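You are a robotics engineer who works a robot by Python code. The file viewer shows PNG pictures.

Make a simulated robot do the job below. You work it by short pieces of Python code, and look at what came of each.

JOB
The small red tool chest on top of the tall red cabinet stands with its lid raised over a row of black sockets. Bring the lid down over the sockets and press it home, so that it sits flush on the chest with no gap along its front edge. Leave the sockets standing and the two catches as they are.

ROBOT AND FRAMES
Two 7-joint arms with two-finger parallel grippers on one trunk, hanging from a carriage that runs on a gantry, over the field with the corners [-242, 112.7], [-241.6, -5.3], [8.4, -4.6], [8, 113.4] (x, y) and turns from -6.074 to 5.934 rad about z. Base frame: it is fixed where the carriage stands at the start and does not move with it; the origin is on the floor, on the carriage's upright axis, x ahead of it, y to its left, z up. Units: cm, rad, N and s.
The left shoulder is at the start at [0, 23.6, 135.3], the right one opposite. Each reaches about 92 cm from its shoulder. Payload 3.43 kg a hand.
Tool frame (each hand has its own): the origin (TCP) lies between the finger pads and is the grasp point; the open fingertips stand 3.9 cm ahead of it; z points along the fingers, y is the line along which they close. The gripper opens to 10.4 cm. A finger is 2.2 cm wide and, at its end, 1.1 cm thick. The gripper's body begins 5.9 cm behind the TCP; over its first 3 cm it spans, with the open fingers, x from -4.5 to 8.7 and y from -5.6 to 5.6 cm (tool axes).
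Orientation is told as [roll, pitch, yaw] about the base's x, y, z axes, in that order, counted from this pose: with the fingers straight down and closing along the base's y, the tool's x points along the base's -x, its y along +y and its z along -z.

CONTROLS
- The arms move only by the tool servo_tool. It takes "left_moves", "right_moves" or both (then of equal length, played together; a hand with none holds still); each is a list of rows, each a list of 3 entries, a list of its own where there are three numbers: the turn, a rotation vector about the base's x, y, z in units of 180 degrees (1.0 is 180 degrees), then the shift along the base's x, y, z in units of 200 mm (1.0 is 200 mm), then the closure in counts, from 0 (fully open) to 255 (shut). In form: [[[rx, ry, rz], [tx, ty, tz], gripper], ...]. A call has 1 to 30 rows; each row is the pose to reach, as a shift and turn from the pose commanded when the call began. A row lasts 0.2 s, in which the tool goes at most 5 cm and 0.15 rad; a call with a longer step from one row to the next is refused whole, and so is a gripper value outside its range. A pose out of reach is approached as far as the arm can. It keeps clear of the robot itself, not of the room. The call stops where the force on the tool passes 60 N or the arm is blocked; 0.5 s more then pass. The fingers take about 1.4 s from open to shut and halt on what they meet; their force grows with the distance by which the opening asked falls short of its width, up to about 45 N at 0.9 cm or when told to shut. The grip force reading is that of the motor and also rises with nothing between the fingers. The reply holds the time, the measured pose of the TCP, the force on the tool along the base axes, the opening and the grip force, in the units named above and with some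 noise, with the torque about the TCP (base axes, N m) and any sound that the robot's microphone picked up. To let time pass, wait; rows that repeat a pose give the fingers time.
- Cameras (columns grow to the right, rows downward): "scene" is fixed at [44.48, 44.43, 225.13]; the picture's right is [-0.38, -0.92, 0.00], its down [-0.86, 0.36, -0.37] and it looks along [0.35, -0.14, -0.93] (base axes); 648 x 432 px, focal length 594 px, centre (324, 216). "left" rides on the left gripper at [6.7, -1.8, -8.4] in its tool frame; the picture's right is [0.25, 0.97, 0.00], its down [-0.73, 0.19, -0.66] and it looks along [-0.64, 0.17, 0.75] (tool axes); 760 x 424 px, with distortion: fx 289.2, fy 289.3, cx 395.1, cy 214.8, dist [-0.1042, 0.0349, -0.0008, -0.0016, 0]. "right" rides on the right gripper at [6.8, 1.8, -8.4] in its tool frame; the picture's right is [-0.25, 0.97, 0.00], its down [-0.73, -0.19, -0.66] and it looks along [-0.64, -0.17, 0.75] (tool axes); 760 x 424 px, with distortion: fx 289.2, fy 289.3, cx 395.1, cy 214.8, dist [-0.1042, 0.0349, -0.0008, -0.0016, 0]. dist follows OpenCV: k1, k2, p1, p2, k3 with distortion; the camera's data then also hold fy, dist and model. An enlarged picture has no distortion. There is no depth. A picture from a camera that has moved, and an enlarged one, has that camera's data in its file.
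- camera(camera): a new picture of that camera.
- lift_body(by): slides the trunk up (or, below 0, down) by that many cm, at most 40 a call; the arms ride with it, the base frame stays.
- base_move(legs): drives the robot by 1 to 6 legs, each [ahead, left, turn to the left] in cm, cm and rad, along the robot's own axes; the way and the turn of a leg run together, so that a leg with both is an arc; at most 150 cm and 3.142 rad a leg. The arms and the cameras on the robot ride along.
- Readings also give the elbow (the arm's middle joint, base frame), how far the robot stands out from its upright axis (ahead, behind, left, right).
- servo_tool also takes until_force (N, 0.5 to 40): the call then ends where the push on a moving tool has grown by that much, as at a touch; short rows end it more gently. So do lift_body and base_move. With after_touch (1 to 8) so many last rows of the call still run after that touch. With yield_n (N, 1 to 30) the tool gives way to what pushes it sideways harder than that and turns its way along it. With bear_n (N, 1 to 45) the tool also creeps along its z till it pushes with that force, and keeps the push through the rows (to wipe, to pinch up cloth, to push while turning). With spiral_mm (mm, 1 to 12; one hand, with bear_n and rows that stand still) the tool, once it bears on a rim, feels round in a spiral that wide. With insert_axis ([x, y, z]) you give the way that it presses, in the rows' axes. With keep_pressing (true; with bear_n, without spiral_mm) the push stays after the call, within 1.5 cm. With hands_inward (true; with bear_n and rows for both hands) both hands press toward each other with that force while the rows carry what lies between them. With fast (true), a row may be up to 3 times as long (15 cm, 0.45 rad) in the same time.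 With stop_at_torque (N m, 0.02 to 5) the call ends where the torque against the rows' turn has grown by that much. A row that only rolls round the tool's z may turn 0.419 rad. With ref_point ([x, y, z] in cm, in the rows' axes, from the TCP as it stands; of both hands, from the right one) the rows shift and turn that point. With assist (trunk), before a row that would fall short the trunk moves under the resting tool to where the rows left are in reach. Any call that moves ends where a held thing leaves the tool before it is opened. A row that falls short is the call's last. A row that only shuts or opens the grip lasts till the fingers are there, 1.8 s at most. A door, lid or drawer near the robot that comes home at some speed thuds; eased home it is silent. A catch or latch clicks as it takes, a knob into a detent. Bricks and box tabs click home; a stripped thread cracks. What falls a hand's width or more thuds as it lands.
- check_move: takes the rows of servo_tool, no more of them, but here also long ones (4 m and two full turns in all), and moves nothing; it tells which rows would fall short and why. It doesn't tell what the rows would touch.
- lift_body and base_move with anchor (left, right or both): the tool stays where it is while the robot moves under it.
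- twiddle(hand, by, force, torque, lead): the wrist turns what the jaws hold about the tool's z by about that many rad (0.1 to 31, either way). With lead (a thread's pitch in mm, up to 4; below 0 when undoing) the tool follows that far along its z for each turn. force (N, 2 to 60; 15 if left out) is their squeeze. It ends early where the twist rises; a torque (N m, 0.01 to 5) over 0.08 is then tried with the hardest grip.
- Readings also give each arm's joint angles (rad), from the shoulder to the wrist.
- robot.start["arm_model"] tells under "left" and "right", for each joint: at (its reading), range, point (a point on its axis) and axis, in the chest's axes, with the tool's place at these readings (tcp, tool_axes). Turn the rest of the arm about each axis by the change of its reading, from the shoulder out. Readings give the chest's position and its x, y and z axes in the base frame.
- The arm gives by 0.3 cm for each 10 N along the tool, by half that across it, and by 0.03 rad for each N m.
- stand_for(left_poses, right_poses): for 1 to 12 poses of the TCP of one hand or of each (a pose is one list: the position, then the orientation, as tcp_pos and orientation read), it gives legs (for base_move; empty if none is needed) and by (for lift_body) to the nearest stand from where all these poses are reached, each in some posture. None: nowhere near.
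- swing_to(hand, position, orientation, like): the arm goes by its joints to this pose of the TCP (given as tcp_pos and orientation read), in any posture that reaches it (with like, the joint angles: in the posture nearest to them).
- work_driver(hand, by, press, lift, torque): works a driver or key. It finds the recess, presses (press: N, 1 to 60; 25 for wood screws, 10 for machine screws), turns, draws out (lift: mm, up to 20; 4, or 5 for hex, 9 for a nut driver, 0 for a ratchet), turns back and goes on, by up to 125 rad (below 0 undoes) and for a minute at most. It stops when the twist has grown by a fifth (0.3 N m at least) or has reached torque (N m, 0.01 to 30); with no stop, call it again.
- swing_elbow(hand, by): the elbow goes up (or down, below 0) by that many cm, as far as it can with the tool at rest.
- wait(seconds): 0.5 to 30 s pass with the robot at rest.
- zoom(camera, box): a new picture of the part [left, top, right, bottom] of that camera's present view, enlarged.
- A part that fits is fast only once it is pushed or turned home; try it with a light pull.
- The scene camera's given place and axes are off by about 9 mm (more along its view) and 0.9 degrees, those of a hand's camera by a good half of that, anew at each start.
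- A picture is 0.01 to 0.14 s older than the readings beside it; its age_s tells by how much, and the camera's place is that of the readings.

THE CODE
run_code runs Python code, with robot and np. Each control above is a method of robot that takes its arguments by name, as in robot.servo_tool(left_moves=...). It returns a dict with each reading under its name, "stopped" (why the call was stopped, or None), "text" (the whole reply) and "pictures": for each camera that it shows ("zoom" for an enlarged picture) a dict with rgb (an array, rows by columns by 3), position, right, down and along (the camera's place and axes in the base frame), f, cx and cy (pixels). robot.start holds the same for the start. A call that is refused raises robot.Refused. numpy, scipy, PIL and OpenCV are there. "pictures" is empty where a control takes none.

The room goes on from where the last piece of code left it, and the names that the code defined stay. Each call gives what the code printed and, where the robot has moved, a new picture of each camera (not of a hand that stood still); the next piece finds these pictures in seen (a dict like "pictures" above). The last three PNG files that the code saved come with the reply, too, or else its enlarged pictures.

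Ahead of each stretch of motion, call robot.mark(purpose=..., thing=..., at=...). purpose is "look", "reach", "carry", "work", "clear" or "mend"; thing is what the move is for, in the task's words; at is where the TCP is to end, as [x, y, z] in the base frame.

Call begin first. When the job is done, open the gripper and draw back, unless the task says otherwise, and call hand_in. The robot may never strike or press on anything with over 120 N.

Request:
begin()

```text
The code runs in /workdir/runs/start0.
t: 0.0
left_tcp_pos: [30.78, 40.97, 99.97]
left_orientation: [0.001, 0.0, 0.0]
left_wrist_force: [-0.7, 0.2, -1.0]
left_torque: [0.03, -0.02, 0.01]
left_width: 10.43
left_grip_force: 0.0
left_joint angles: [0.511, -0.529, 0.833, 1.756, 1.847, 2.861, 1.335]
left_elbow: [0.2, 23.55, 107.29]
right_tcp_pos: [39.99, 5.26, 115.17]
right_orientation: [-0.001, 0.001, 0.0]
right_wrist_force: [-1.0, 0.3, -1.1]
right_torque: [0.0, -0.04, 0.01]
right_width: 10.4
right_grip_force: 0.0
right_joint angles: [-0.625, -0.131, 1.639, 0.552, 1.847, 2.861, 2.471]
right_elbow: [11.38, -15.33, 121.88]
trunk travel left (down, up): [-36.7, 27.3]
robot x, y, heading: [-0.13, 0.15, 0.003]
stands out: [46.2, 15.9, 47.5, 33.5]
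chest position: [-0.06, 0.03, 135.33]
chest axes: [[1.0, 0.0, 0.0], [0.0, 1.0, 0.0], [0.0, 0.0, 1.0]]
at 0 s; pictures: scene, right, left
```

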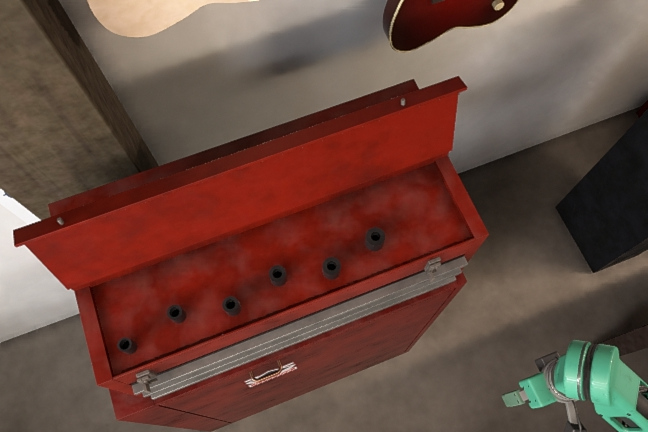

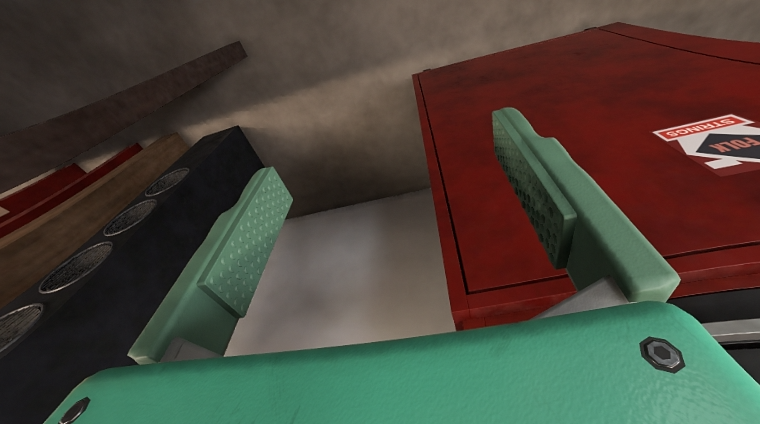

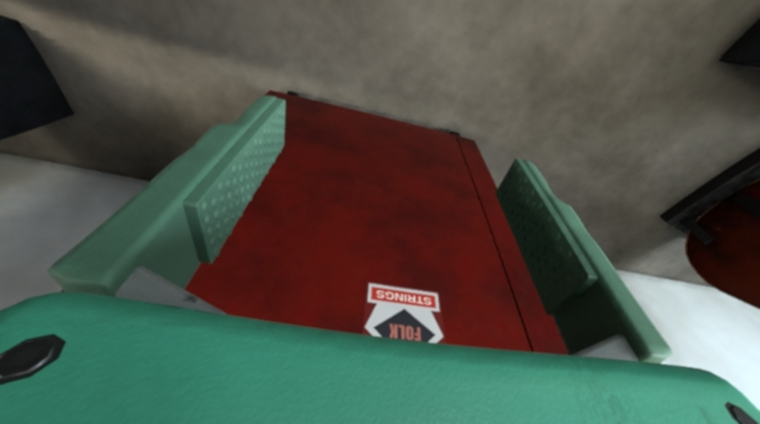

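```python
print(robot.start.keys())
for k,v in robot.start['pictures'].items():
    print(k,{a:b for a,b in v.items() if a!='rgb'})
print(robot.start['arm_model'])
from PIL import Image
r=robot.zoom(camera='scene',box=[0,160,260,432]); Z1=r['pictures']['zoom']
print({a:b for a,b in Z1.items() if a!='rgb'}, Z1['rgb'].shape)
r=robot.zoom(camera='scene',box=[300,50,560,310]); Z2=r['pictures']['zoom']
r=robot.zoom(camera='scene',box=[0,50,520,432]); Z3=r['pictures']['zoom']
```

```text
dict_keys(['stopped', 'text', 't', 'left_tcp_pos', 'left_orientation', 'left_wrist_force', 'left_torque', 'left_width', 'left_grip_force', 'left_joint angles', 'left_elbow', 'right_tcp_pos', 'right_orientation', 'right_wrist_force', 'right_torque', 'right_width', 'right_grip_force', 'right_joint angles', 'right_elbow', 'trunk travel left (down, up)', 'robot x, y, heading', 'stands out', 'chest position', 'chest axes', 'pictures', 'arm_model'])
scene {'position': array([ 44.48,  44.43, 225.13]), 'right': array([-0.3831, -0.9237,  0.    ]), 'down': array([-0.8568,  0.3554, -0.3737]), 'along': array([ 0.3452, -0.1432, -0.9276]), 'f': 593.5, 'cx': 324.0, 'cy': 216.0, 'age_s': 0.03}
right {'position': array([ 33.11,   7.01, 123.25]), 'right': array([2.537e-01, 9.673e-01, 1.000e-04]), 'down': array([ 0.7295, -0.1913,  0.6566]), 'along': array([ 0.6352, -0.1665, -0.7542]), 'f': 289.2, 'cx': 395.1, 'cy': 214.8, 'fy': 289.3, 'dist': array([-0.1042,  0.0349, -0.0008, -0.0016,  0.    ]), 'model': 'radial', 'age_s': 0.032}
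left {'position': array([ 23.9 ,  39.06, 108.4 ]), 'right': array([-2.55e-01,  9.67e-01,  2.00e-04]), 'down': array([0.7296, 0.1922, 0.6563]), 'along': array([ 0.6346,  0.1676, -0.7544]), 'f': 289.2, 'cx': 395.1, 'cy': 214.8, 'fy': 289.3, 'dist': array([-0.1042,  0.0349, -0.0008, -0.0016,  0.    ]), 'model': 'radial', 'age_s': 0.035}
{'left': {'at': [0.51173, -0.52831, 0.8327, 1.7558, 1.84691, 2.8599, 1.33535], 'range': [[-1.8675, 1.8675], [-1.15192, 2.16421], [-0.45379, 1.65806], [0.03491, 2.56563], [-2.86234, 2.86234], [-2.86234, 2.86234], [-3.00197, 3.00197]], 'point': [[0.0, 23.59, 10.28], [0.0, 23.59, 0.0], [-7.11, 19.6, -13.96], [0.24, 23.73, -28.27], [11.05, 29.8, -25.91], [30.76, 40.86, -13.87], [30.76, 40.86, -20.87]], 'axis': [[0.0, 0.0, 1.0], [0.4896, -0.8719, 0.0], [0.4896, -0.8719, 0.0], [0.4896, -0.8719, 0.0], [-0.7696, -0.4322, -0.4701], [-0.842, -0.2021, 0.5002], [0.0, 0.0, 1.0]], 'slides': [False, False, False, False, False, False, False], 'tcp': [30.76, 40.87, -35.32], 'tool_axes': [[-1.0, 0.0, 0.0], [0.0, 1.0, 0.0], [0.0, 0.0, -1.0]]}, 'right': {'at': [-0.62448, -0.13073, 1.63974, 0.55152, 1.84708, 2.86007, 2.47156], 'range': [[-1.8675, 1.8675], [-1.15192, 2.16421], [-0.45379, 1.65806], [0.03491, 2.56563], [-2.86234, 2.86234], [-2.86234, 2.86234], [-3.00197, 3.00197]], 'point': [[0.0, -23.59, 10.28], [0.0, -23.59, 0.0], [-1.71, -24.82, -16.03], [11.57, -15.25, -13.28], [21.63, -8.0, -10.93], [39.97, 5.21, 1.12], [39.97, 5.21, -5.88]], 'axis': [[0.0, 0.0, -1.0], [0.5847, -0.8113, 0.0], [0.5847, -0.8113, 0.0], [0.5847, -0.8113, 0.0], [0.7159, 0.5159, 0.4704], [0.5379, 0.6788, -0.4999], [0.0002, 0.0003, -1.0]], 'slides': [False, False, False, False, False, False, False], 'tcp': [39.97, 5.22, -20.33], 'tool_axes': [[-1.0, 0.0001, -0.0002], [0.0001, 1.0, 0.0003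], [0.0002, 0.0003, -1.0]]}}
{'position': array([ 44.48,  44.43, 225.13]), 'right': array([-0.3831, -0.9237,  0.    ]), 'down': array([-0.8568,  0.3554, -0.3737]), 'along': array([ 0.3452, -0.1432, -0.9276]), 'f': 942.5, 'cx': 514.6, 'cy': 88.9, 'age_s': 0.03} (432, 648, 3)
at 0 s; pictures: 002_zoom.png, 003_zoom.png, 004_zoom.png
```

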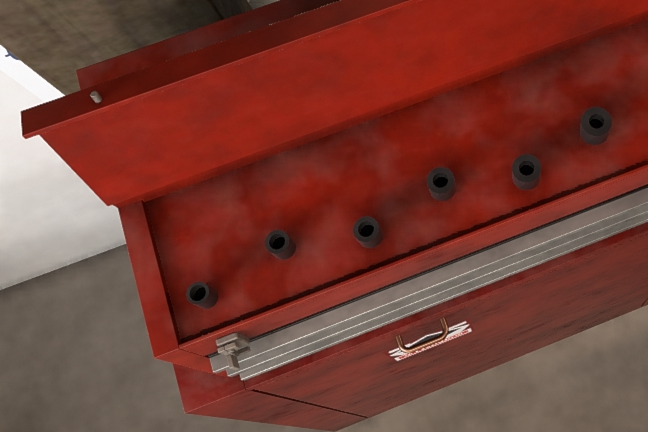

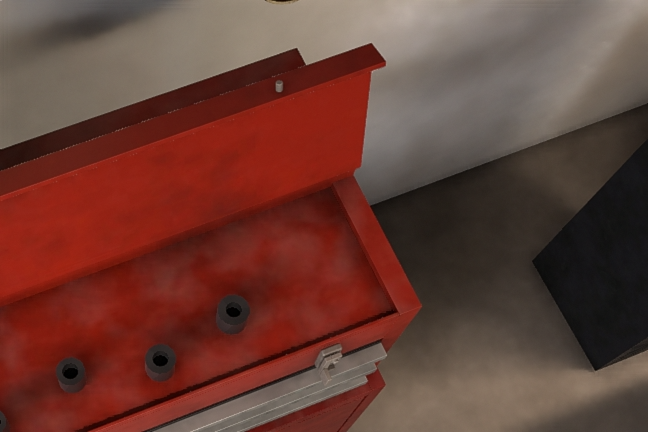

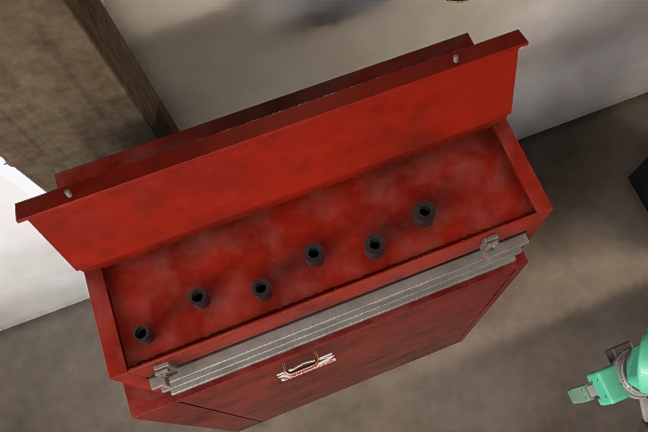

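```python
ZA=robot.zoom(camera='scene',box=[0,180,162,288])['pictures']['zoom']
ZB=robot.zoom(camera='scene',box=[370,60,532,168])['pictures']['zoom']
ZC=robot.zoom(camera='scene',box=[380,205,542,313])['pictures']['zoom']
```

```text
at 0 s; pictures: 005_zoom.png, 006_zoom.png, 007_zoom.png
```

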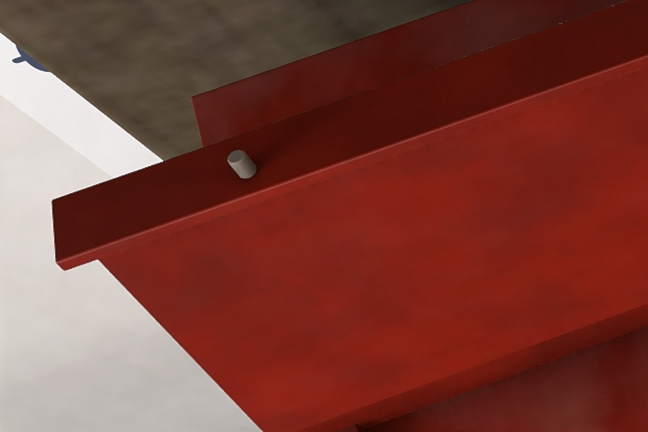

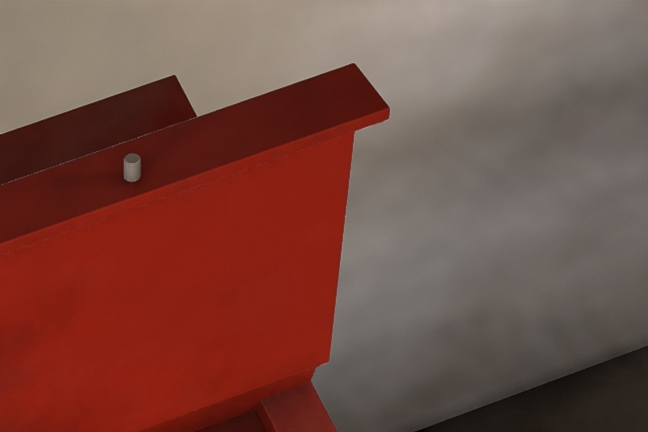

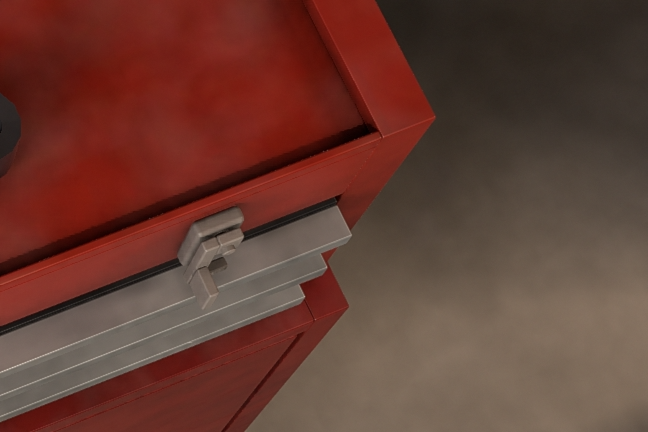

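```python
ZD=robot.zoom(camera='scene',box=[70,324,232,432])['pictures']['zoom']
ZE=robot.zoom(camera='right',box=[380,0,760,424])['pictures']['zoom']
ZF=robot.zoom(camera='left',box=[200,50,650,380])['pictures']['zoom']
```

```text
at 0 s; pictures: 008_zoom.png, 009_zoom.png, 010_zoom.png
```

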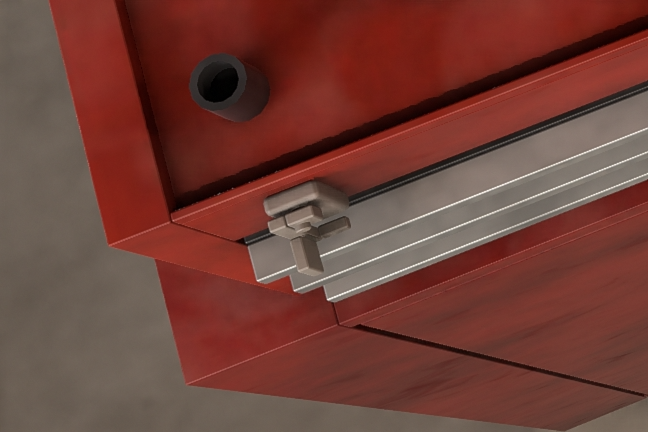

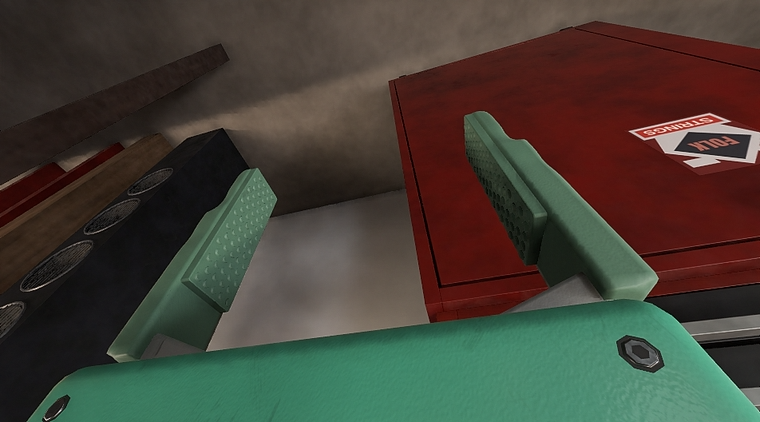

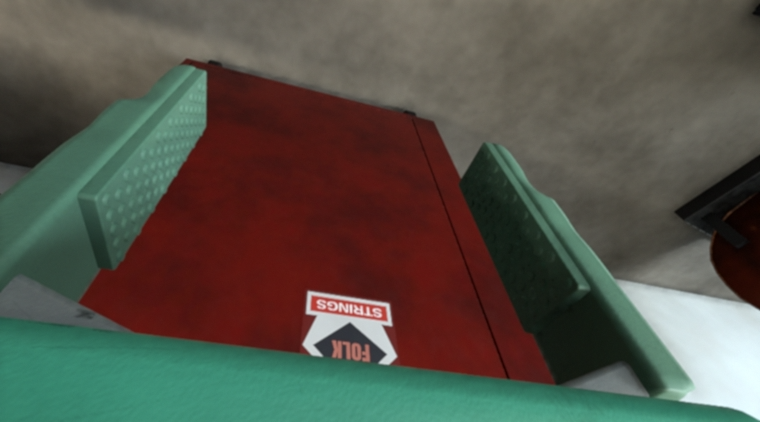

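```python
import cv2
S=robot.start['pictures']
def ray(c,u,v):
    if 'dist' in c and c.get('dist') is not None:
        K=np.array([[c['f'],0,c['cx']],[0,c.get('fy',c['f']),c['cy']],[0,0,1]])
        p=cv2.undistortPointsIter(np.array([[[u,v]]],float),K,np.array(c['dist'],float),None,None,(3,100,1e-9))[0,0]
    else:
        p=np.array([(u-c['cx'])/c['f'],(v-c['cy'])/c['f']])
    d=p[0]*np.array(c['right'])+p[1]*np.array(c['down'])+np.array(c['along'])
    return np.array(c['position'],float),d/np.linalg.norm(d)
def tri(*rs):
    A=np.zeros((3,3));b=np.zeros(3)
    for o,d in rs:
        M=np.eye(3)-np.outer(d,d);A+=M;b+=M@o
    p=np.linalg.solve(A,b)
    return p.round(2),[round(float(np.linalg.norm(np.cross(p-o,d))),2) for o,d in rs]
def onp(r,ax,val):
    o,d=r;return (o+d*(val-o[ax])/d[ax]).round(2)
def proj(c,p):
    q=np.array(p,float)-c['position']
    x,y,z=q@c['right'],q@c['down'],q@c['along']
    if 'dist' in c and c.get('dist') is not None:
        K=np.array([[c['f'],0,c['cx']],[0,c.get('fy',c['f']),c['cy']],[0,0,1]])
        return cv2.projectPoints(np.array([[x,y,z]]),np.zeros(3),np.zeros(3),K,np.array(c['dist'],float))[0][0,0]
    return np.array([c['cx']+c['f']*x/z,c['cy']+c['f']*y/z])
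print('bot right',tri(ray(S['scene'],407,351),ray(S['right'],412,74),ray(S['left'],267,91)))
print('bot left',tri(ray(ZD,565,431),ray(S['right'],617,22),ray(S['left'],475,139)))
print('top right',tri(ray(ZC,349,305),ray(S['right'],452,313)))
print('sticker',tri(ray(S['right'],652,131),ray(S['left'],367,301)),tri(ray(S['right'],731,114),ray(S['left'],440,292)),tri(ray(S['right'],652,131),ray(S['left'],367,283)))
for z in (110,115,120,125,130,135,140,145):
    print(z,'cab TR',onp(ray(ZC,349,305),2,z),'cab TL',onp(ray(ZD,187,384),2,z),'chest FR',onp(ray(ZC,436,117),2,z),'FL',onp(ray(ZD,108,245),2,z))
```

```text
bot right (array([64.24,  4.8 ,  9.7 ]), [1.36, 1.27, 0.25])
bot left (array([63.94, 78.74,  9.82]), [2.65, 1.16, 1.72])
top right (array([ 63.77,   5.07, 106.32]), [0.73, 0.73])
sticker (array([62.31, 43.94, 82.45]), [1.66, 1.66]) (array([63.64, 57.56, 78.94]), [0.45, 0.45]) (array([62.84, 44.45, 80.02]), [0.36, 0.36])
110 cab TR [ 63.32   5.55 110.  ] cab TL [ 64.59  77.3  110.  ] chest FR [ 70.51  -3.27 110.  ] FL [ 72.02  79.11 110.  ]
115 cab TR [ 62.5    7.24 115.  ] cab TL [ 63.72  75.88 115.  ] chest FR [ 69.38  -1.2  115.  ] FL [ 70.82  77.6  115.  ]
120 cab TR [ 61.68   8.93 120.  ] cab TL [ 62.84  74.45 120.  ] chest FR [ 68.25   0.87 120.  ] FL [ 69.63  76.09 120.  ]
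125 cab TR [ 60.87  10.62 125.  ] cab TL [ 61.97  73.02 125.  ] chest FR [ 67.12   2.94 125.  ] FL [ 68.43  74.59 125.  ]
130 cab TR [ 60.05  12.31 130.  ] cab TL [ 61.1   71.59 130.  ] chest FR [ 65.99   5.02 130.  ] FL [ 67.24  73.08 130.  ]
135 cab TR [ 59.23  14.   135.  ] cab TL [ 60.22  70.17 135.  ] chest FR [ 64.86   7.09 135.  ] FL [ 66.04  71.58 135.  ]
140 cab TR [ 58.41  15.68 140.  ] cab TL [ 59.35  68.74 140.  ] chest FR [ 63.73   9.16 140.  ] FL [ 64.84  70.07 140.  ]
145 cab TR [ 57.59  17.37 145.  ] cab TL [ 58.48  67.31 145.  ] chest FR [ 62.6   11.23 145.  ] FL [ 63.65  68.56 145.  ]
at 0 s; pictures: none, as the robot has not moved
```

```python
print('back panel on z=106', onp(ray(ZA,192,97),2,106.3), onp(ray(ZB,175,76),2,106.3))
for z in (125,130,135,140):
    FR=onp(ray(ZC,436,117),2,z);FL=onp(ray(ZD,108,245),2,z)
    BR=onp(ray(ZB,312,380),2,z);BL=onp(ray(Z1,118,207),2,z)
    print(z,FR,FL,BR,BL)
    yr=BR[1]; yl=BL[1]
    print('   right: top-back',onp(ray(ZB,354,63),1,yr),'top-front',onp(ray(ZB,389,107),1,yr),'lip low',onp(ray(ZB,388,119),1,yr),'inner',onp(ray(ZB,354,131),1,yr),'bot',onp(ray(ZB,329,361),1,yr))
    print('   left: top-back',onp(ray(ZA,52,200),1,yl),'top-front',onp(ray(ZA,56,262),1,yl),'lip low',onp(ray(ZA,64,270),1,yl),'inner',onp(ray(ZA,98,260),1,yl),'bot',onp(ray(Z1,108,205),1,yl))
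print('wall', onp(ray(S['scene'],460,172),2,0), onp(ray(S['scene'],635,108),2,0), onp(ray(S['right'],290,218),2,0), onp(ray(S['right'],428,187),2,0))
ZG=robot.zoom(camera='scene',box=[40,250,148,322])['pictures']['zoom']
ZH=robot.zoom(camera='scene',box=[400,125,508,197])['pictures']['zoom']
ZI=robot.zoom(camera='right',box=[620,260,760,400])['pictures']['zoom']
```

```text
back panel on z=106 [114.26  80.5  106.3 ] [112.99  -7.11 106.3 ]
125 [ 67.12   2.94 125.  ] [ 68.43  74.59 125.  ] [ 84.26   2.46 125.  ] [ 85.49  74.23 125.  ]
   right: top-back [ 88.79   2.46 144.44] top-front [ 86.05   2.46 145.06] lip low [ 85.86   2.46 144.49] inner [ 87.43   2.46 141.46] bot [ 83.72   2.46 127.81]
   left: top-back [ 89.34  74.23 145.23] top-front [ 86.45  74.23 146.14] lip low [ 86.32  74.23 145.61] inner [ 87.97  74.23 142.31] bot [ 84.83  74.23 128.11]
130 [ 65.99   5.02 130.  ] [ 67.24  73.08 130.  ] [ 82.27   4.55 130.  ] [ 83.44  72.74 130.  ]
   right: top-back [ 86.58   4.55 148.46] top-front [ 83.98   4.55 149.05] lip low [ 83.8    4.55 148.5 ] inner [ 85.29   4.55 145.63] bot [ 81.77   4.55 132.66]
   left: top-back [ 87.1   72.74 149.23] top-front [ 84.35  72.74 150.09] lip low [ 84.23  72.74 149.59] inner [ 85.79  72.74 146.45] bot [ 82.81  72.74 132.97]
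135 [ 64.86   7.09 135.  ] [ 66.04  71.58 135.  ] [ 80.28   6.65 135.  ] [ 81.39  71.26 135.  ]
   right: top-back [ 84.36   6.65 152.49] top-front [ 81.9    6.65 153.06] lip low [ 81.73   6.65 152.54] inner [ 83.14   6.65 149.81] bot [ 79.8    6.65 137.53]
   left: top-back [ 84.87  71.26 153.19] top-front [ 82.26  71.26 154.02] lip low [ 82.15  71.26 153.54] inner [ 83.63  71.26 150.56] bot [ 80.81  71.26 137.78]
140 [ 63.73   9.16 140.  ] [ 64.84  70.07 140.  ] [ 78.3    8.74 140.  ] [ 79.34  69.77 140.  ]
   right: top-back [ 82.16   8.74 156.51] top-front [ 79.83   8.74 157.04] lip low [ 79.67   8.74 156.55] inner [ 81.     8.74 153.98] bot [ 77.85   8.74 142.38]
   left: top-back [ 82.63  69.77 157.19] top-front [ 80.17  69.77 157.97] lip low [ 80.06  69.77 157.51] inner [ 81.46  69.77 154.71] bot [ 78.79  69.77 142.63]
wall [124.77 -50.94   0.  ] [ 123.15 -136.78    0.  ] [123.91 -79.53   0.  ] [122.65   1.32   0.  ]
at 0 s; pictures: 011_zoom.png, 012_zoom.png, 013_zoom.png
```

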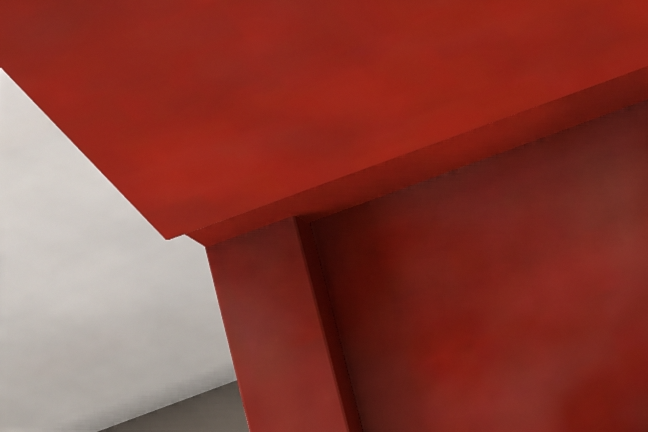

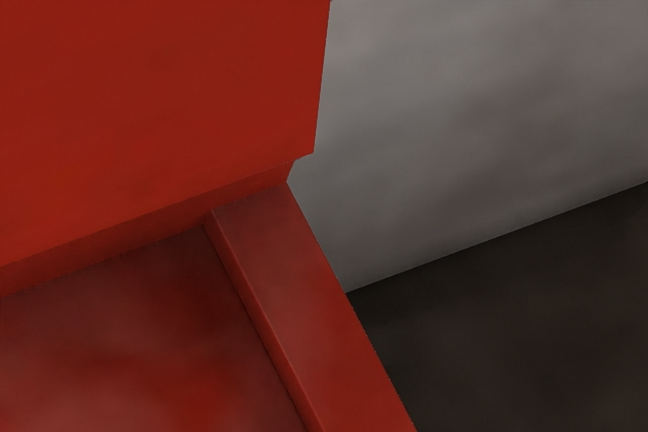

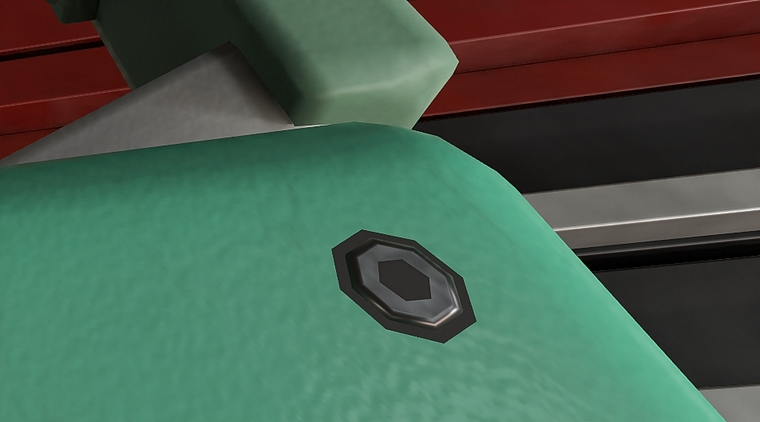

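```python
from scipy.spatial.transform import Rotation as Rot, Slerp
R0=np.diag([-1.,1,-1])
def Rt(p,yaw=0):
    p=np.radians(p)
    z=np.array([np.cos(p),0,-np.sin(p)]);y=np.array([np.sin(p),0,np.cos(p)]);x=np.cross(y,z)
    return Rot.from_euler('z',yaw).as_matrix()@np.c_[x,y,z]
def rpy(R): return Rot.from_matrix(R@R0.T).as_euler('xyz')
def Rof(o): return Rot.from_euler('xyz',o).as_matrix()@R0
H=np.array([82.8,39,132.6]);L=16.6
def cage(th,p,d,g,H=H,L=L,tip=3.9):
    t=np.radians(th);A=H+L*np.array([-np.cos(t),0,np.sin(t)])
    R=Rt(p)
    return A+(d-tip)*R[:,2]-g/2*R[:,1],R
poses=[]
for th,p,d,g in [(105,52,2,5),(85,46,2,3.5),(60,35,2,3.2),(30,17,1.8,3.2),(7,3,1.4,3.2)]:
    P,R=cage(th,p,d,g);poses.append(list(P)+list(rpy(R)));print(np.round(poses[-1],2),'wrist',(P-21.45*R[:,2]).round(1))
print(robot.stand_for(left_poses=poses)['text'])
AM=robot.start['arm_model']['left']
def fk(q,AM=AM):
    R=np.eye(3);t=np.zeros(3);pts=[]
    for i in range(7):
        a=np.array(AM['axis'][i]);a=a/np.linalg.norm(a);p=np.array(AM['point'][i])
        pts.append(R@p+t)
        Ri=Rot.from_rotvec(a*(q[i]-AM['at'][i])).as_matrix()
        t=R@(p-Ri@p)+t;R=R@Ri
    return R@np.array(AM['tcp'])+t,R@np.array(AM['tool_axes']).T,pts
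from scipy.optimize import least_squares
lo,hi=np.array(AM['range']).T
def ik(P,R,base,q0):
    Rb=Rot.from_euler('z',base[3]).as_matrix();Pc=Rb.T@(P-np.array(base[:3]));Rc=Rb.T@R
    def f(q):
        p,r,_=fk(q);return np.r_[p-Pc,30*Rot.from_matrix(r@Rc.T).as_rotvec(),0.1*(q-q0)]
    s=least_squares(f,np.clip(q0,lo+1e-3,hi-1e-3),bounds=(lo,hi))
    return s.x,np.linalg.norm(s.fun[:6])
for base in [(7.5,13,135.3,-0.3),(7.5,8,150,0),(7.5,15,135.3,0),(7.5,5,135.3,-0.4)]:
    q=np.array(AM['at']);print(base)
    for ps in poses:
        q,e=ik(np.array(ps[:3]),Rof(ps[3:]),base,q);print('  ',q.round(2),round(e,2))
```

```text
[ 83.96  39.   148.59   0.66   0.    -1.57] wrist [ 70.8  39.  165.5]
[ 78.77  39.   149.29   0.77   0.    -1.57] wrist [ 63.9  39.  164.7]
[ 72.03  39.   146.76   0.96   0.    -1.57] wrist [ 54.5  39.  159.1]
[ 65.95  39.   139.98   1.27   0.    -1.57] wrist [ 45.4  39.  146.3]
[ 63.74  39.   133.16   1.52   0.    -1.57] wrist [ 42.3  39.  134.3]
legs: [[8.35, -4.29, 0.0], [0.0, 0.0, -0.524]]
by: 20.0
(7.5, 13, 135.3, -0.3)
   [0.36 1.31 0.43 0.77 2.32 2.33 0.67] 0.0
   [0.37 1.04 0.64 1.01 2.22 2.48 0.57] 0.0
   [0.39 0.67 0.74 1.46 2.25 2.47 0.58] 0.0
   [0.41 0.23 0.56 2.09 2.61 1.96 0.9 ] 0.0
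   [ 0.4   0.1  -0.03  2.57  2.86  1.33  1.15] 0.6
(7.5, 8, 150, 0)
   [0.12 1.17 0.29 0.75 2.61 1.89 0.87] 0.0
   [0.13 0.86 0.46 1.09 2.56 2.02 0.81] 0.0
   [0.16 0.48 0.52 1.54 2.64 1.93 0.86] 0.0
   [ 0.17  0.38 -0.22  2.31  2.86  1.44  1.06] 1.12
   [ 0.08  0.05 -0.23  2.33  2.86  0.76  1.43] 4.33
(7.5, 15, 135.3, 0)
   [ 0.01  1.8  -0.03  0.44  2.54  1.88  0.96] 0.01
   [0.01 1.34 0.27 0.92 2.37 2.2  0.79] 0.0
   [0.01 0.92 0.42 1.42 2.33 2.26 0.75] 0.0
   [0.01 0.45 0.35 1.98 2.58 1.83 0.99] 0.0
   [0.01 0.13 0.2  2.23 2.82 1.21 1.23] 0.0
(7.5, 5, 135.3, -0.4)
   [0.62 1.26 0.47 0.79 2.38 2.4  0.53] 0.0
   [0.65 1.01 0.67 1.02 2.32 2.54 0.44] 0.0
   [0.71 0.66 0.74 1.48 2.42 2.51 0.49] 0.0
   [0.8  0.28 0.49 2.13 2.86 2.01 0.81] 0.0
   [0.68 0.15 0.01 2.57 2.86 1.52 1.05] 4.82
at 0 s; pictures: scene
```

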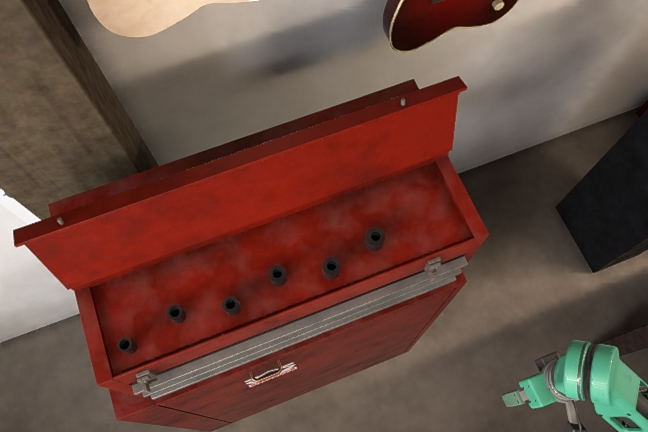

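```python
def plan(H,L,p0=45):
    out=[]
    for th,p,d,g in [(105,p0,2,6),(85,p0-2,2,3.5),(60,35,2,3.2),(30,19,1.8,3.2),(7,4,1.4,3.2),(7,4,-2,3.2)]:
        out.append(cage(th,p,d,g,H,L))
    return out
res=[]
for by in (15,20,25,30):
  for hd in (0,-0.12,-0.25):
    for bz in (135.3,):
        q=np.array(AM['at']);m=9;es=0;qs=[]
        for P,R in plan(H,L):
            q,e=ik(P,R,(7.5,by,bz,hd),q);es=max(es,e);m=min(m,np.min(np.minimum(q-lo,hi-q)));qs.append(q.round(2))
        print(by,hd,bz,round(es,2),round(m,2),qs[0],qs[-1])
```

```text
15 0 135.3 0.0 0.05 [0.01 1.45 0.24 0.67 2.53 1.91 0.95] [ 0.01 -0.03  0.36  2.25  2.8   1.27  1.21]
15 -0.12 135.3 0.0 0.05 [0.13 1.3  0.37 0.78 2.46 2.05 0.88] [ 0.14 -0.12  0.39  2.33  2.8   1.29  1.2 ]
15 -0.25 135.3 0.0 0.03 [0.27 1.17 0.49 0.88 2.39 2.18 0.79] [ 0.29 -0.21  0.4   2.42  2.82  1.31  1.18]
20 0 135.3 0.0 0.21 [-0.08  1.46  0.23  0.66  2.48  1.9   1.01] [-0.14 -0.03  0.37  2.24  2.62  1.27  1.3 ]
20 -0.12 135.3 0.0 0.23 [0.04 1.31 0.37 0.77 2.4  2.04 0.93] [-0.03 -0.12  0.4   2.32  2.61  1.3   1.3 ]
20 -0.25 135.3 0.0 0.15 [0.18 1.17 0.49 0.87 2.33 2.18 0.85] [ 0.1  -0.21  0.4   2.41  2.61  1.31  1.29]
25 0 135.3 0.0 0.36 [-0.16  1.5   0.2   0.63  2.43  1.88  1.09] [-0.3  -0.    0.37  2.2   2.45  1.29  1.39]
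25 -0.12 135.3 0.0 0.29 [-0.04  1.34  0.34  0.75  2.35  2.02  1.  ] [-0.2  -0.09  0.4   2.27  2.42  1.31  1.39]
25 -0.25 135.3 0.0 0.2 [0.09 1.19 0.47 0.85 2.28 2.16 0.91] [-0.08 -0.18  0.42  2.37  2.4   1.34  1.38]
30 0 135.3 0.0 0.42 [-0.23  1.58  0.13  0.57  2.4   1.83  1.17] [-0.43  0.05  0.35  2.15  2.29  1.31  1.47]
30 -0.12 135.3 0.0 0.36 [-0.12  1.39  0.3   0.71  2.32  1.99  1.08] [-0.35 -0.05  0.41  2.21  2.25  1.34  1.47]
30 -0.25 135.3 0.0 0.27 [0.   1.24 0.43 0.82 2.23 2.13 0.99] [-0.25 -0.14  0.43  2.29  2.21  1.37  1.46]
at 0 s; pictures: none, as the robot has not moved
```

```python
def rows_from(P0,Ra,poses,grips):
    return [[list(map(float,Rot.from_matrix(R@Ra.T).as_rotvec()/np.pi)),list(map(float,(np.array(P)-P0)/20)),int(round(g))] for (P,R),g in zip(poses,grips)]
def sm(s): return s*s*(3-2*s)
def line(P0,Ra,P1,Rb,n):
    sl=Slerp([0,1],Rot.from_matrix([Ra,Rb]))
    ss=[sm((i+1)/n) for i in range(n)]
    return [(P0+(np.array(P1)-P0)*s,sl(s).as_matrix()) for s in ss],ss
Pc=np.array([30.72,40.92,100.0]);Rc=R0.copy()
P1=np.array([50,22,153.]);R1=Rt(40,0.1)
ps,ss=line(Pc,Rc,P1,R1,20)
rows=rows_from(Pc,Rc,ps,[80*s for s in ss])
c=robot.check_move(left_moves=rows);print(c['text']);print({k:v for k,v in c.items() if k not in('pictures','text')})
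```

```text
left hand would fall short: row 11, 12, 13, 14, 15 (row 11: joint 3, 6 at its end (1 is at the shoulder); short by 4.6 cm and 0.122 rad; another posture of the arm reaches the last pose; with assist the robot looks for a place from which the rows are in reach)
{'stopped': None, 'left hand would fall short': 'row 11, 12, 13, 14, 15 (row 11: joint 3, 6 at its end (1 is at the shoulder); short by 4.6 cm and 0.122 rad; another posture of the arm reaches the last pose; with assist the robot looks for a place from which the rows are in reach)'}
at 0 s; pictures: scene
```

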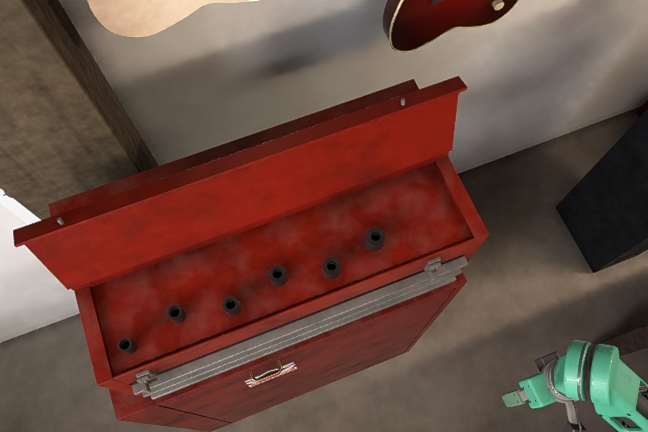

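```python
P1=np.array([53,19,152.]);R1=Rt(35,0.1)
q0=np.array(AM['at']);base0=(-0.06,0.03,135.33,0)
q1,e=ik(P1,R1,base0,np.array([0,0.3,0.9,1.6,2.3,2.5,0.8]));print(q1.round(2),e)
n=20;ps=[];ss=[sm((i+1)/n) for i in range(n)]
for s in ss:
    p,R,_=fk(q0+(q1-q0)*s);ps.append((p+np.array(base0[:3]),R))
ps[-1]=(P1,R1)
print(np.array([p for p,_ in ps]).round(1))
rows=rows_from(Pc,Rc,ps,[80*s for s in ss])
c=robot.check_move(left_moves=rows);print(c['text'])
```

```text
[-0.18  0.59  1.15  1.18  1.84  2.59  0.58] 0.0008073564592590797
[[ 31.   40.9 100.3]
 [ 32.   41.  101. ]
 [ 33.6  41.  102.1]
 [ 35.6  41.  103.8]
 [ 37.9  40.7 105.9]
 [ 40.5  40.2 108.4]
 [ 43.2  39.3 111.4]
 [ 45.9  38.1 114.8]
 [ 48.3  36.5 118.6]
 [ 50.4  34.6 122.6]
 [ 52.2  32.5 126.8]
 [ 53.4  30.3 131. ]
 [ 54.2  28.  135.2]
 [ 54.5  25.9 139.1]
 [ 54.5  23.9 142.7]
 [ 54.3  22.2 145.8]
 [ 53.8  20.8 148.4]
 [ 53.4  19.8 150.3]
 [ 53.1  19.2 151.6]
 [ 53.   19.  152. ]]
every row is in reach
at 0 s; pictures: scene
```

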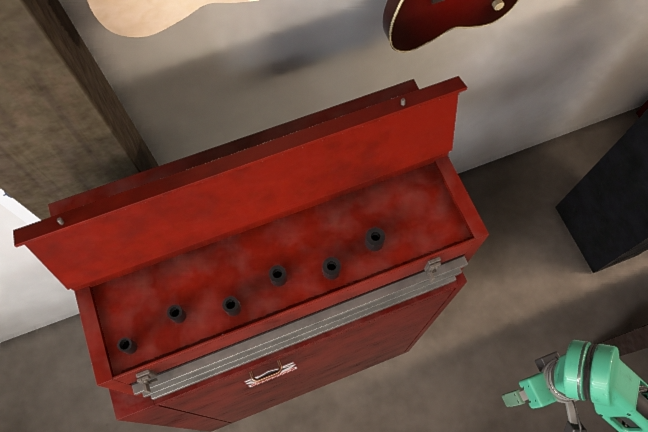

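```python
ps2=[(p-np.array([5*np.sin(np.pi*s),0,0]),R) for (p,R),s in zip(ps,ss)]
print('max tip x',max((p+3.9*R[:,2]+k*6.3*R[:,1])[0] for p,R in ps2 for k in(-1,1) if p[2]<142))
rows=rows_from(Pc,Rc,ps2,[80*s for s in ss])
c=robot.check_move(left_moves=rows);print(c['text'])
if 'every row' in c['text']:
    robot.mark(purpose='reach',thing='lid of the small red tool chest',at=list(map(float,P1)))
    r=robot.servo_tool(left_moves=rows);print(r['text'])
```

```text
max tip x 58.176791341446204
every row is in reach
Traceback (most recent call last):
  File "code10", line 8, in <module>
    r=robot.servo_tool(left_moves=rows);print(r['text'])
Refused: row 11 steps farther than a row can; nothing moved
at 0 s; pictures: scene
```

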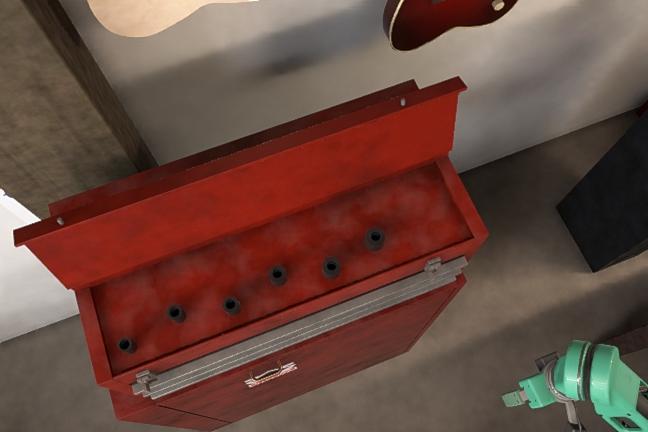

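```python
n=23;ps=[];ss=[sm((i+1)/n) for i in range(n)]
for s in ss:
    p,R,_=fk(q0+(q1-q0)*s);ps.append((p+np.array(base0[:3])-np.array([5*np.sin(np.pi*s),0,0]),R))
ps[-1]=(P1,R1)
def steps(P0,Ra,ps):
    a=[(P0,Ra)]+list(ps)
    return max(np.linalg.norm(a[i+1][0]-a[i][0]) for i in range(len(ps))),max(Rot.from_matrix(a[i+1][1]@a[i][1].T).magnitude() for i in range(len(ps)))
print(steps(Pc,Rc,ps))
rows=rows_from(Pc,Rc,ps,[80*s for s in ss])
c=robot.check_move(left_moves=rows);print(c['text'])
if 'every row' in c['text']:
    robot.mark(purpose='reach',thing='lid of the small red tool chest',at=list(map(float,P1)))
    r=robot.servo_tool(left_moves=rows);print(r['text'])
```

```text
(np.float64(4.405057258111156), 0.11289639575731056)
every row is in reach
t: 5.0
left_tcp_pos: [53.13, 18.92, 152.26]
left_orientation: [0.96, -0.003, -1.473]
left_wrist_force: [-0.3, -0.1, 0.3]
left_torque: [0.01, -0.04, 0.01]
left_width: 7.22
left_grip_force: 0.0
left_joint angles: [-0.178, 0.531, 1.258, 1.101, 1.897, 2.524, 0.642]
left_elbow: [22.75, 19.27, 128.76]
right_tcp_pos: [40.0, 5.26, 115.17]
right_orientation: [-0.001, 0.001, 0.0]
right_wrist_force: [-0.5, -0.5, 0.7]
right_torque: [0.02, 0.0, -0.01]
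right_width: 10.4
right_grip_force: 0.1
right_joint angles: [-0.625, -0.133, 1.613, 0.583, 1.838, 2.869, 2.463]
right_elbow: [11.27, -15.0, 122.08]
left joints allow a turn about the tool's z of: [3.84, -2.618]
trunk travel left (down, up): [-36.7, 27.3]
robot x, y, heading: [-0.13, 0.15, 0.003]
stands out: [58.6, 9.9, 31.8, 33.5]
chest position: [0.06, -0.04, 135.75]
chest axes: [[1.0, 0.0, 0.0001], [0.0, 1.0, 0.0], [-0.0001, 0.0, 1.0]]
at 5 s; pictures: scene, left
```

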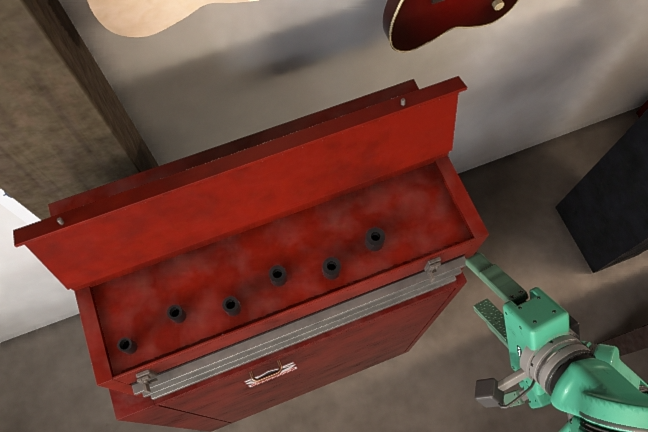

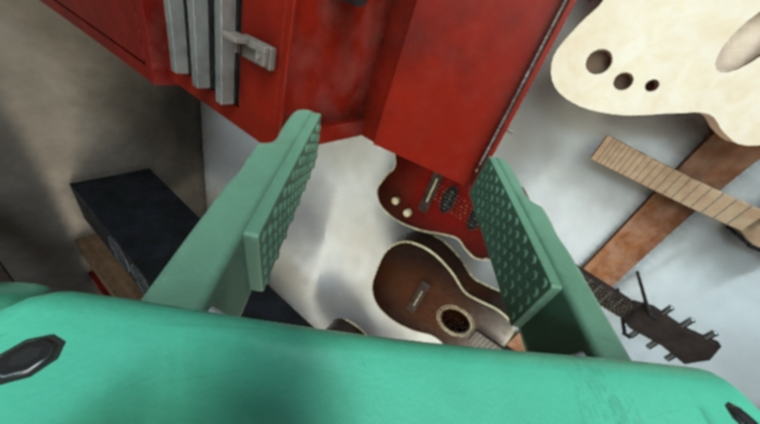

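```python
L1=seen['left'];S1=seen['scene'];r1=r
LA=robot.zoom(camera='left',box=[320,70,560,204])['pictures']['zoom']
LB=robot.zoom(camera='left',box=[130,10,370,150])['pictures']['zoom']
SA=robot.zoom(camera='scene',box=[440,235,602,343])['pictures']['zoom']
for c in (LA,LB):print({a:b for a,b in c.items() if a!='rgb'})
```

```text
{'position': array([ 44.66,  24.9 , 155.48]), 'right': array([0.5294, 0.3083, 0.7905]), 'down': array([-0.3521, -0.7678,  0.5352]), 'along': array([ 0.7719, -0.5616, -0.2979]), 'f': 858.8, 'cx': 235.4, 'cy': 453.7, 'age_s': 0.024}
{'position': array([ 44.66,  24.9 , 155.48]), 'right': array([0.5294, 0.3083, 0.7905]), 'down': array([-0.3521, -0.7678,  0.5352]), 'along': array([ 0.7719, -0.5616, -0.2979]), 'f': 784.1, 'cx': 800.8, 'cy': 597.9, 'age_s': 0.024}
at 5 s; pictures: 026_zoom.png, 027_zoom.png, 028_zoom.png
```

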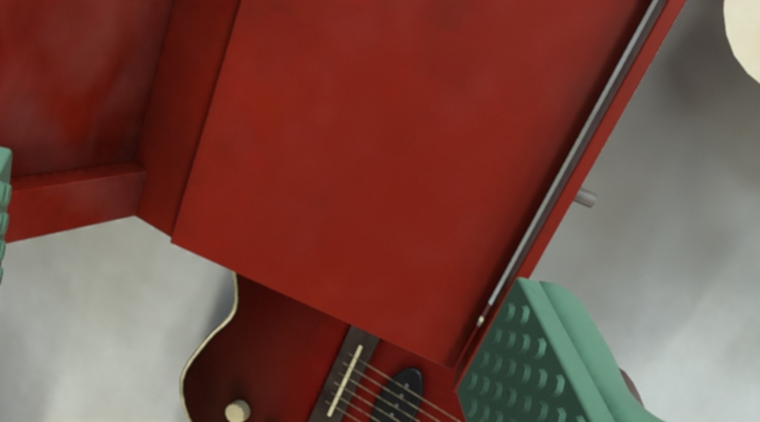

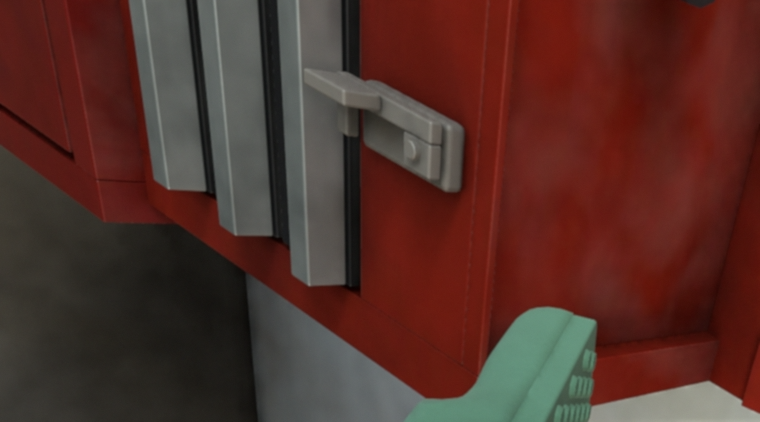

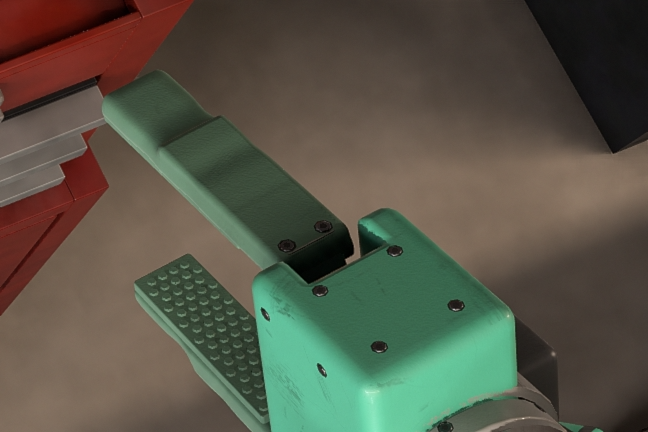

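```python
print('peg tip',tri(ray(ZB,133,158),ray(LA,595,200)))
print('plate bot',tri(ray(ZH,314,153),ray(LA,171,241)))
print('side back',tri(ray(ZH,287,181),ray(LA,135,215)))
print('side back inner',tri(ray(ZH,213,209),ray(LA,146,171)))
print('cab TR',tri(ray(ZC,349,305),ray(LB,104,222)))
print('pull1',tri(ray(ZC,351,236),ray(LB,308,285)))
print('pull2',tri(ray(ZC,327,267),ray(LB,235,235)))
print('pull3',tri(ray(ZC,305,296),ray(LB,168,189)))
LC=robot.zoom(camera='left',box=[220,95,400,305])['pictures']['zoom']
LD=robot.zoom(camera='left',box=[440,140,620,340])['pictures']['zoom']
```

```text
peg tip (array([ 84.45,  16.44, 151.24]), [1.04, 1.04])
plate bot (array([ 81.5 ,   6.06, 133.59]), [1.05, 1.05])
side back (array([ 82.16,   5.96, 130.59]), [1.06, 1.06])
side back inner (array([ 82.07,   8.48, 130.67]), [1.09, 1.09])
cab TR (array([ 64.83,   3.73, 101.46]), [1.02, 1.02])
pull1 (array([ 64.59,   8.48, 120.72]), [0.89, 0.89])
pull2 (array([ 64.65,   8.38, 115.12]), [0.96, 0.96])
pull3 (array([ 64.64,   8.36, 109.71]), [1.03, 1.03])
at 5 s; pictures: 029_zoom.png, 030_zoom.png
```

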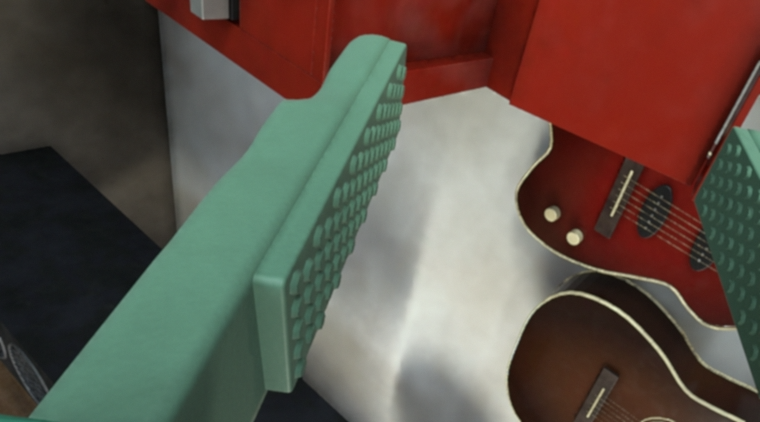

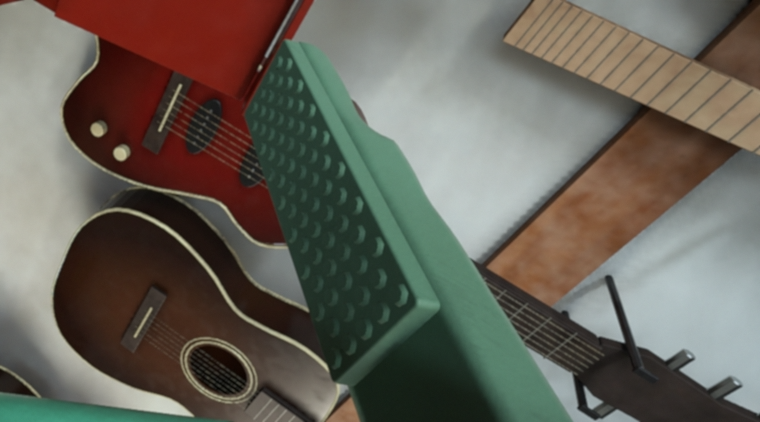

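```python
robot.mark(purpose='reach',thing='lid of the small red tool chest',at=[62,35.5,152])
r=robot.base_move(legs=[[6.3,22.2,-0.1]]);print(r['text']);r2=r
```

```text
t: 7.7
left_tcp_pos: [53.82, 20.6, 152.08]
left_orientation: [0.958, -0.003, -1.48]
left_wrist_force: [0.2, -0.6, -0.1]
left_torque: [0.02, 0.0, 0.0]
left_width: 7.22
left_grip_force: 0.1
left_joint angles: [-0.178, 0.529, 1.257, 1.103, 1.899, 2.524, 0.642]
left_elbow: [23.32, 21.52, 128.95]
right_tcp_pos: [40.6, 6.95, 114.88]
right_orientation: [0.001, 0.001, -0.01]
right_wrist_force: [-0.2, 0.8, -0.2]
right_torque: [-0.01, -0.01, -0.02]
right_width: 10.4
right_grip_force: 0.0
right_joint angles: [-0.625, -0.133, 1.613, 0.583, 1.838, 2.869, 2.463]
right_elbow: [12.06, -13.25, 122.05]
trunk travel left (down, up): [-37.1, 26.9]
robot x, y, heading: [1.01, 2.34, -0.005]
stands out: [58.6, 9.9, 31.8, 33.5]
chest position: [0.56, 2.06, 135.69]
chest axes: [[1.0, -0.0087, 0.0], [0.0087, 1.0, 0.0], [0.0, 0.0, 1.0]]
stops so far: 1
stopped in leg 1: the robot was blocked (the scanner: something stands in the base's way); the commanded pose is now the measured one
at 8 s; pictures: scene, right, left
```

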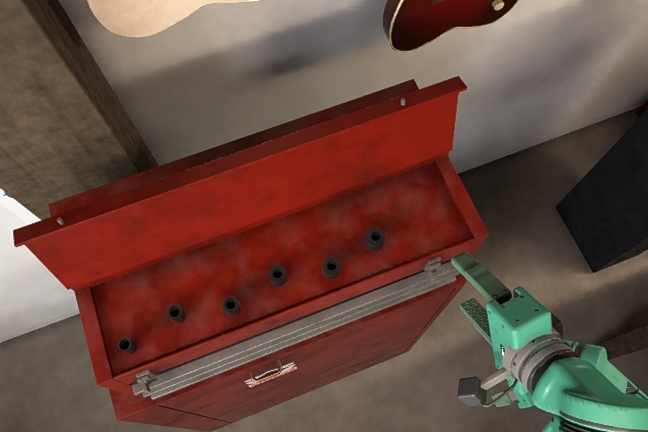

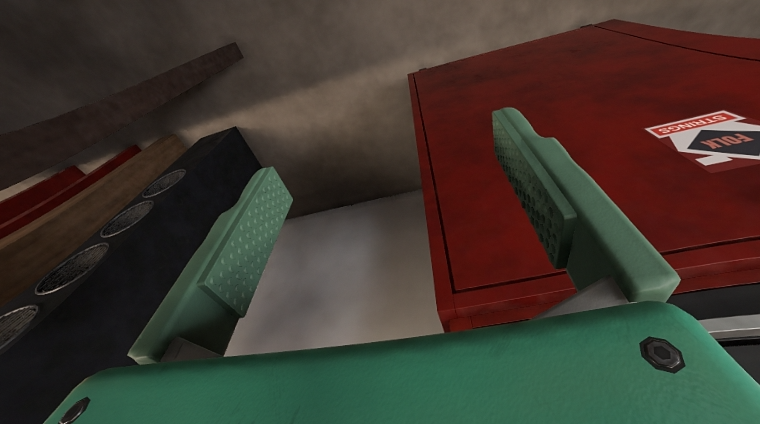

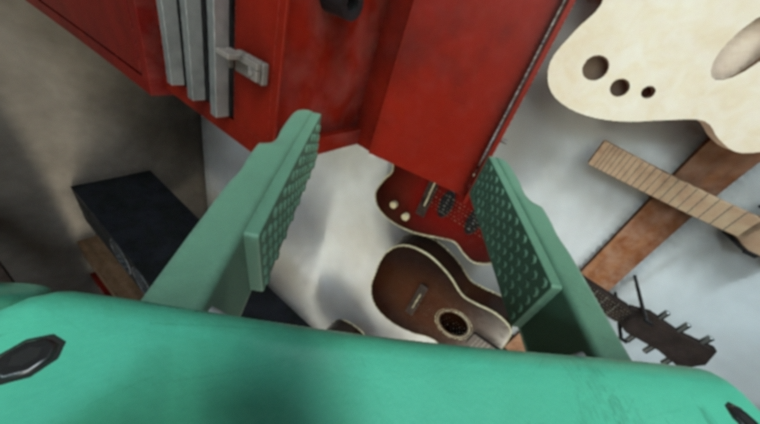

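```python
L2=seen['left'];S2=seen['scene'];RR2=seen['right']
H=np.array([82.6,39,133.3])
for yy in (15,25,32,39,46,55,65,80,100):
    Hh=H.copy();Hh[1]=yy
    pl=[list(map(float,P))+list(map(float,rpy(R))) for P,R in plan(Hh,L)]
    print(yy,robot.stand_for(left_poses=pl)['text'].replace('\n',' '),'| right:',robot.stand_for(right_poses=pl)['text'].replace('\n',' '))
```

```text
15 legs: [[7.82, -6.28, 0.0], [0.0, 0.0, -0.262]] by: 10.0 | right: legs: [[6.44, -6.3, 0.0], [0.0, 0.0, 1.047]] by: 10.0
25 legs: [[7.82, -6.28, 0.0], [0.0, 0.0, -0.262]] by: 10.0 | right: legs: [[7.82, -6.28, 0.0], [0.0, 0.0, 1.047]] by: 20.0
32 legs: [[7.82, -6.28, 0.0], [0.0, 0.0, -0.262]] by: 20.0 | right: legs: [[7.76, -1.22, 0.0], [0.0, 0.0, 1.571]] by: 0.0
39 legs: [[7.82, -6.28, 0.0], [0.0, 0.0, -0.262]] by: 20.0 | right: legs: [[7.76, -1.22, 0.0], [0.0, 0.0, 1.571]] by: 10.0
46 legs: [[7.82, -6.28, 0.0], [0.0, 0.0, -0.524]] by: 20.0 | right: legs: [[7.76, -1.22, 0.0], [0.0, 0.0, 1.571]] by: 20.0
55 legs: [[7.82, -6.28, 0.0], [0.0, 0.0, -0.524]] by: 20.0 | right: legs: [[-15.0, 37.5, 0.0], [0.0, 0.0, 1.571]] by: 20.0
65 legs: [[-15.0, 45.0, 0.0], [0.0, 0.0, -1.047]] by: 20.0 | right: legs: [[-15.0, 52.5, 0.0], [0.0, 0.0, 1.571]] by: 20.0
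80 legs: [[-15.0, 52.5, 0.0], [0.0, 0.0, -1.047]] by: 20.0 | right: legs: [[-15.0, 67.5, 0.0], [0.0, 0.0, 1.571]] by: 20.0
100 legs: [[-15.0, 90.0, 0.0], [0.0, 0.0, -1.571]] by: 20.0 | right: legs: [[-15.0, 82.5, 0.0], [0.0, 0.0, 1.571]] by: 20.0
at 8 s; pictures: scene
```

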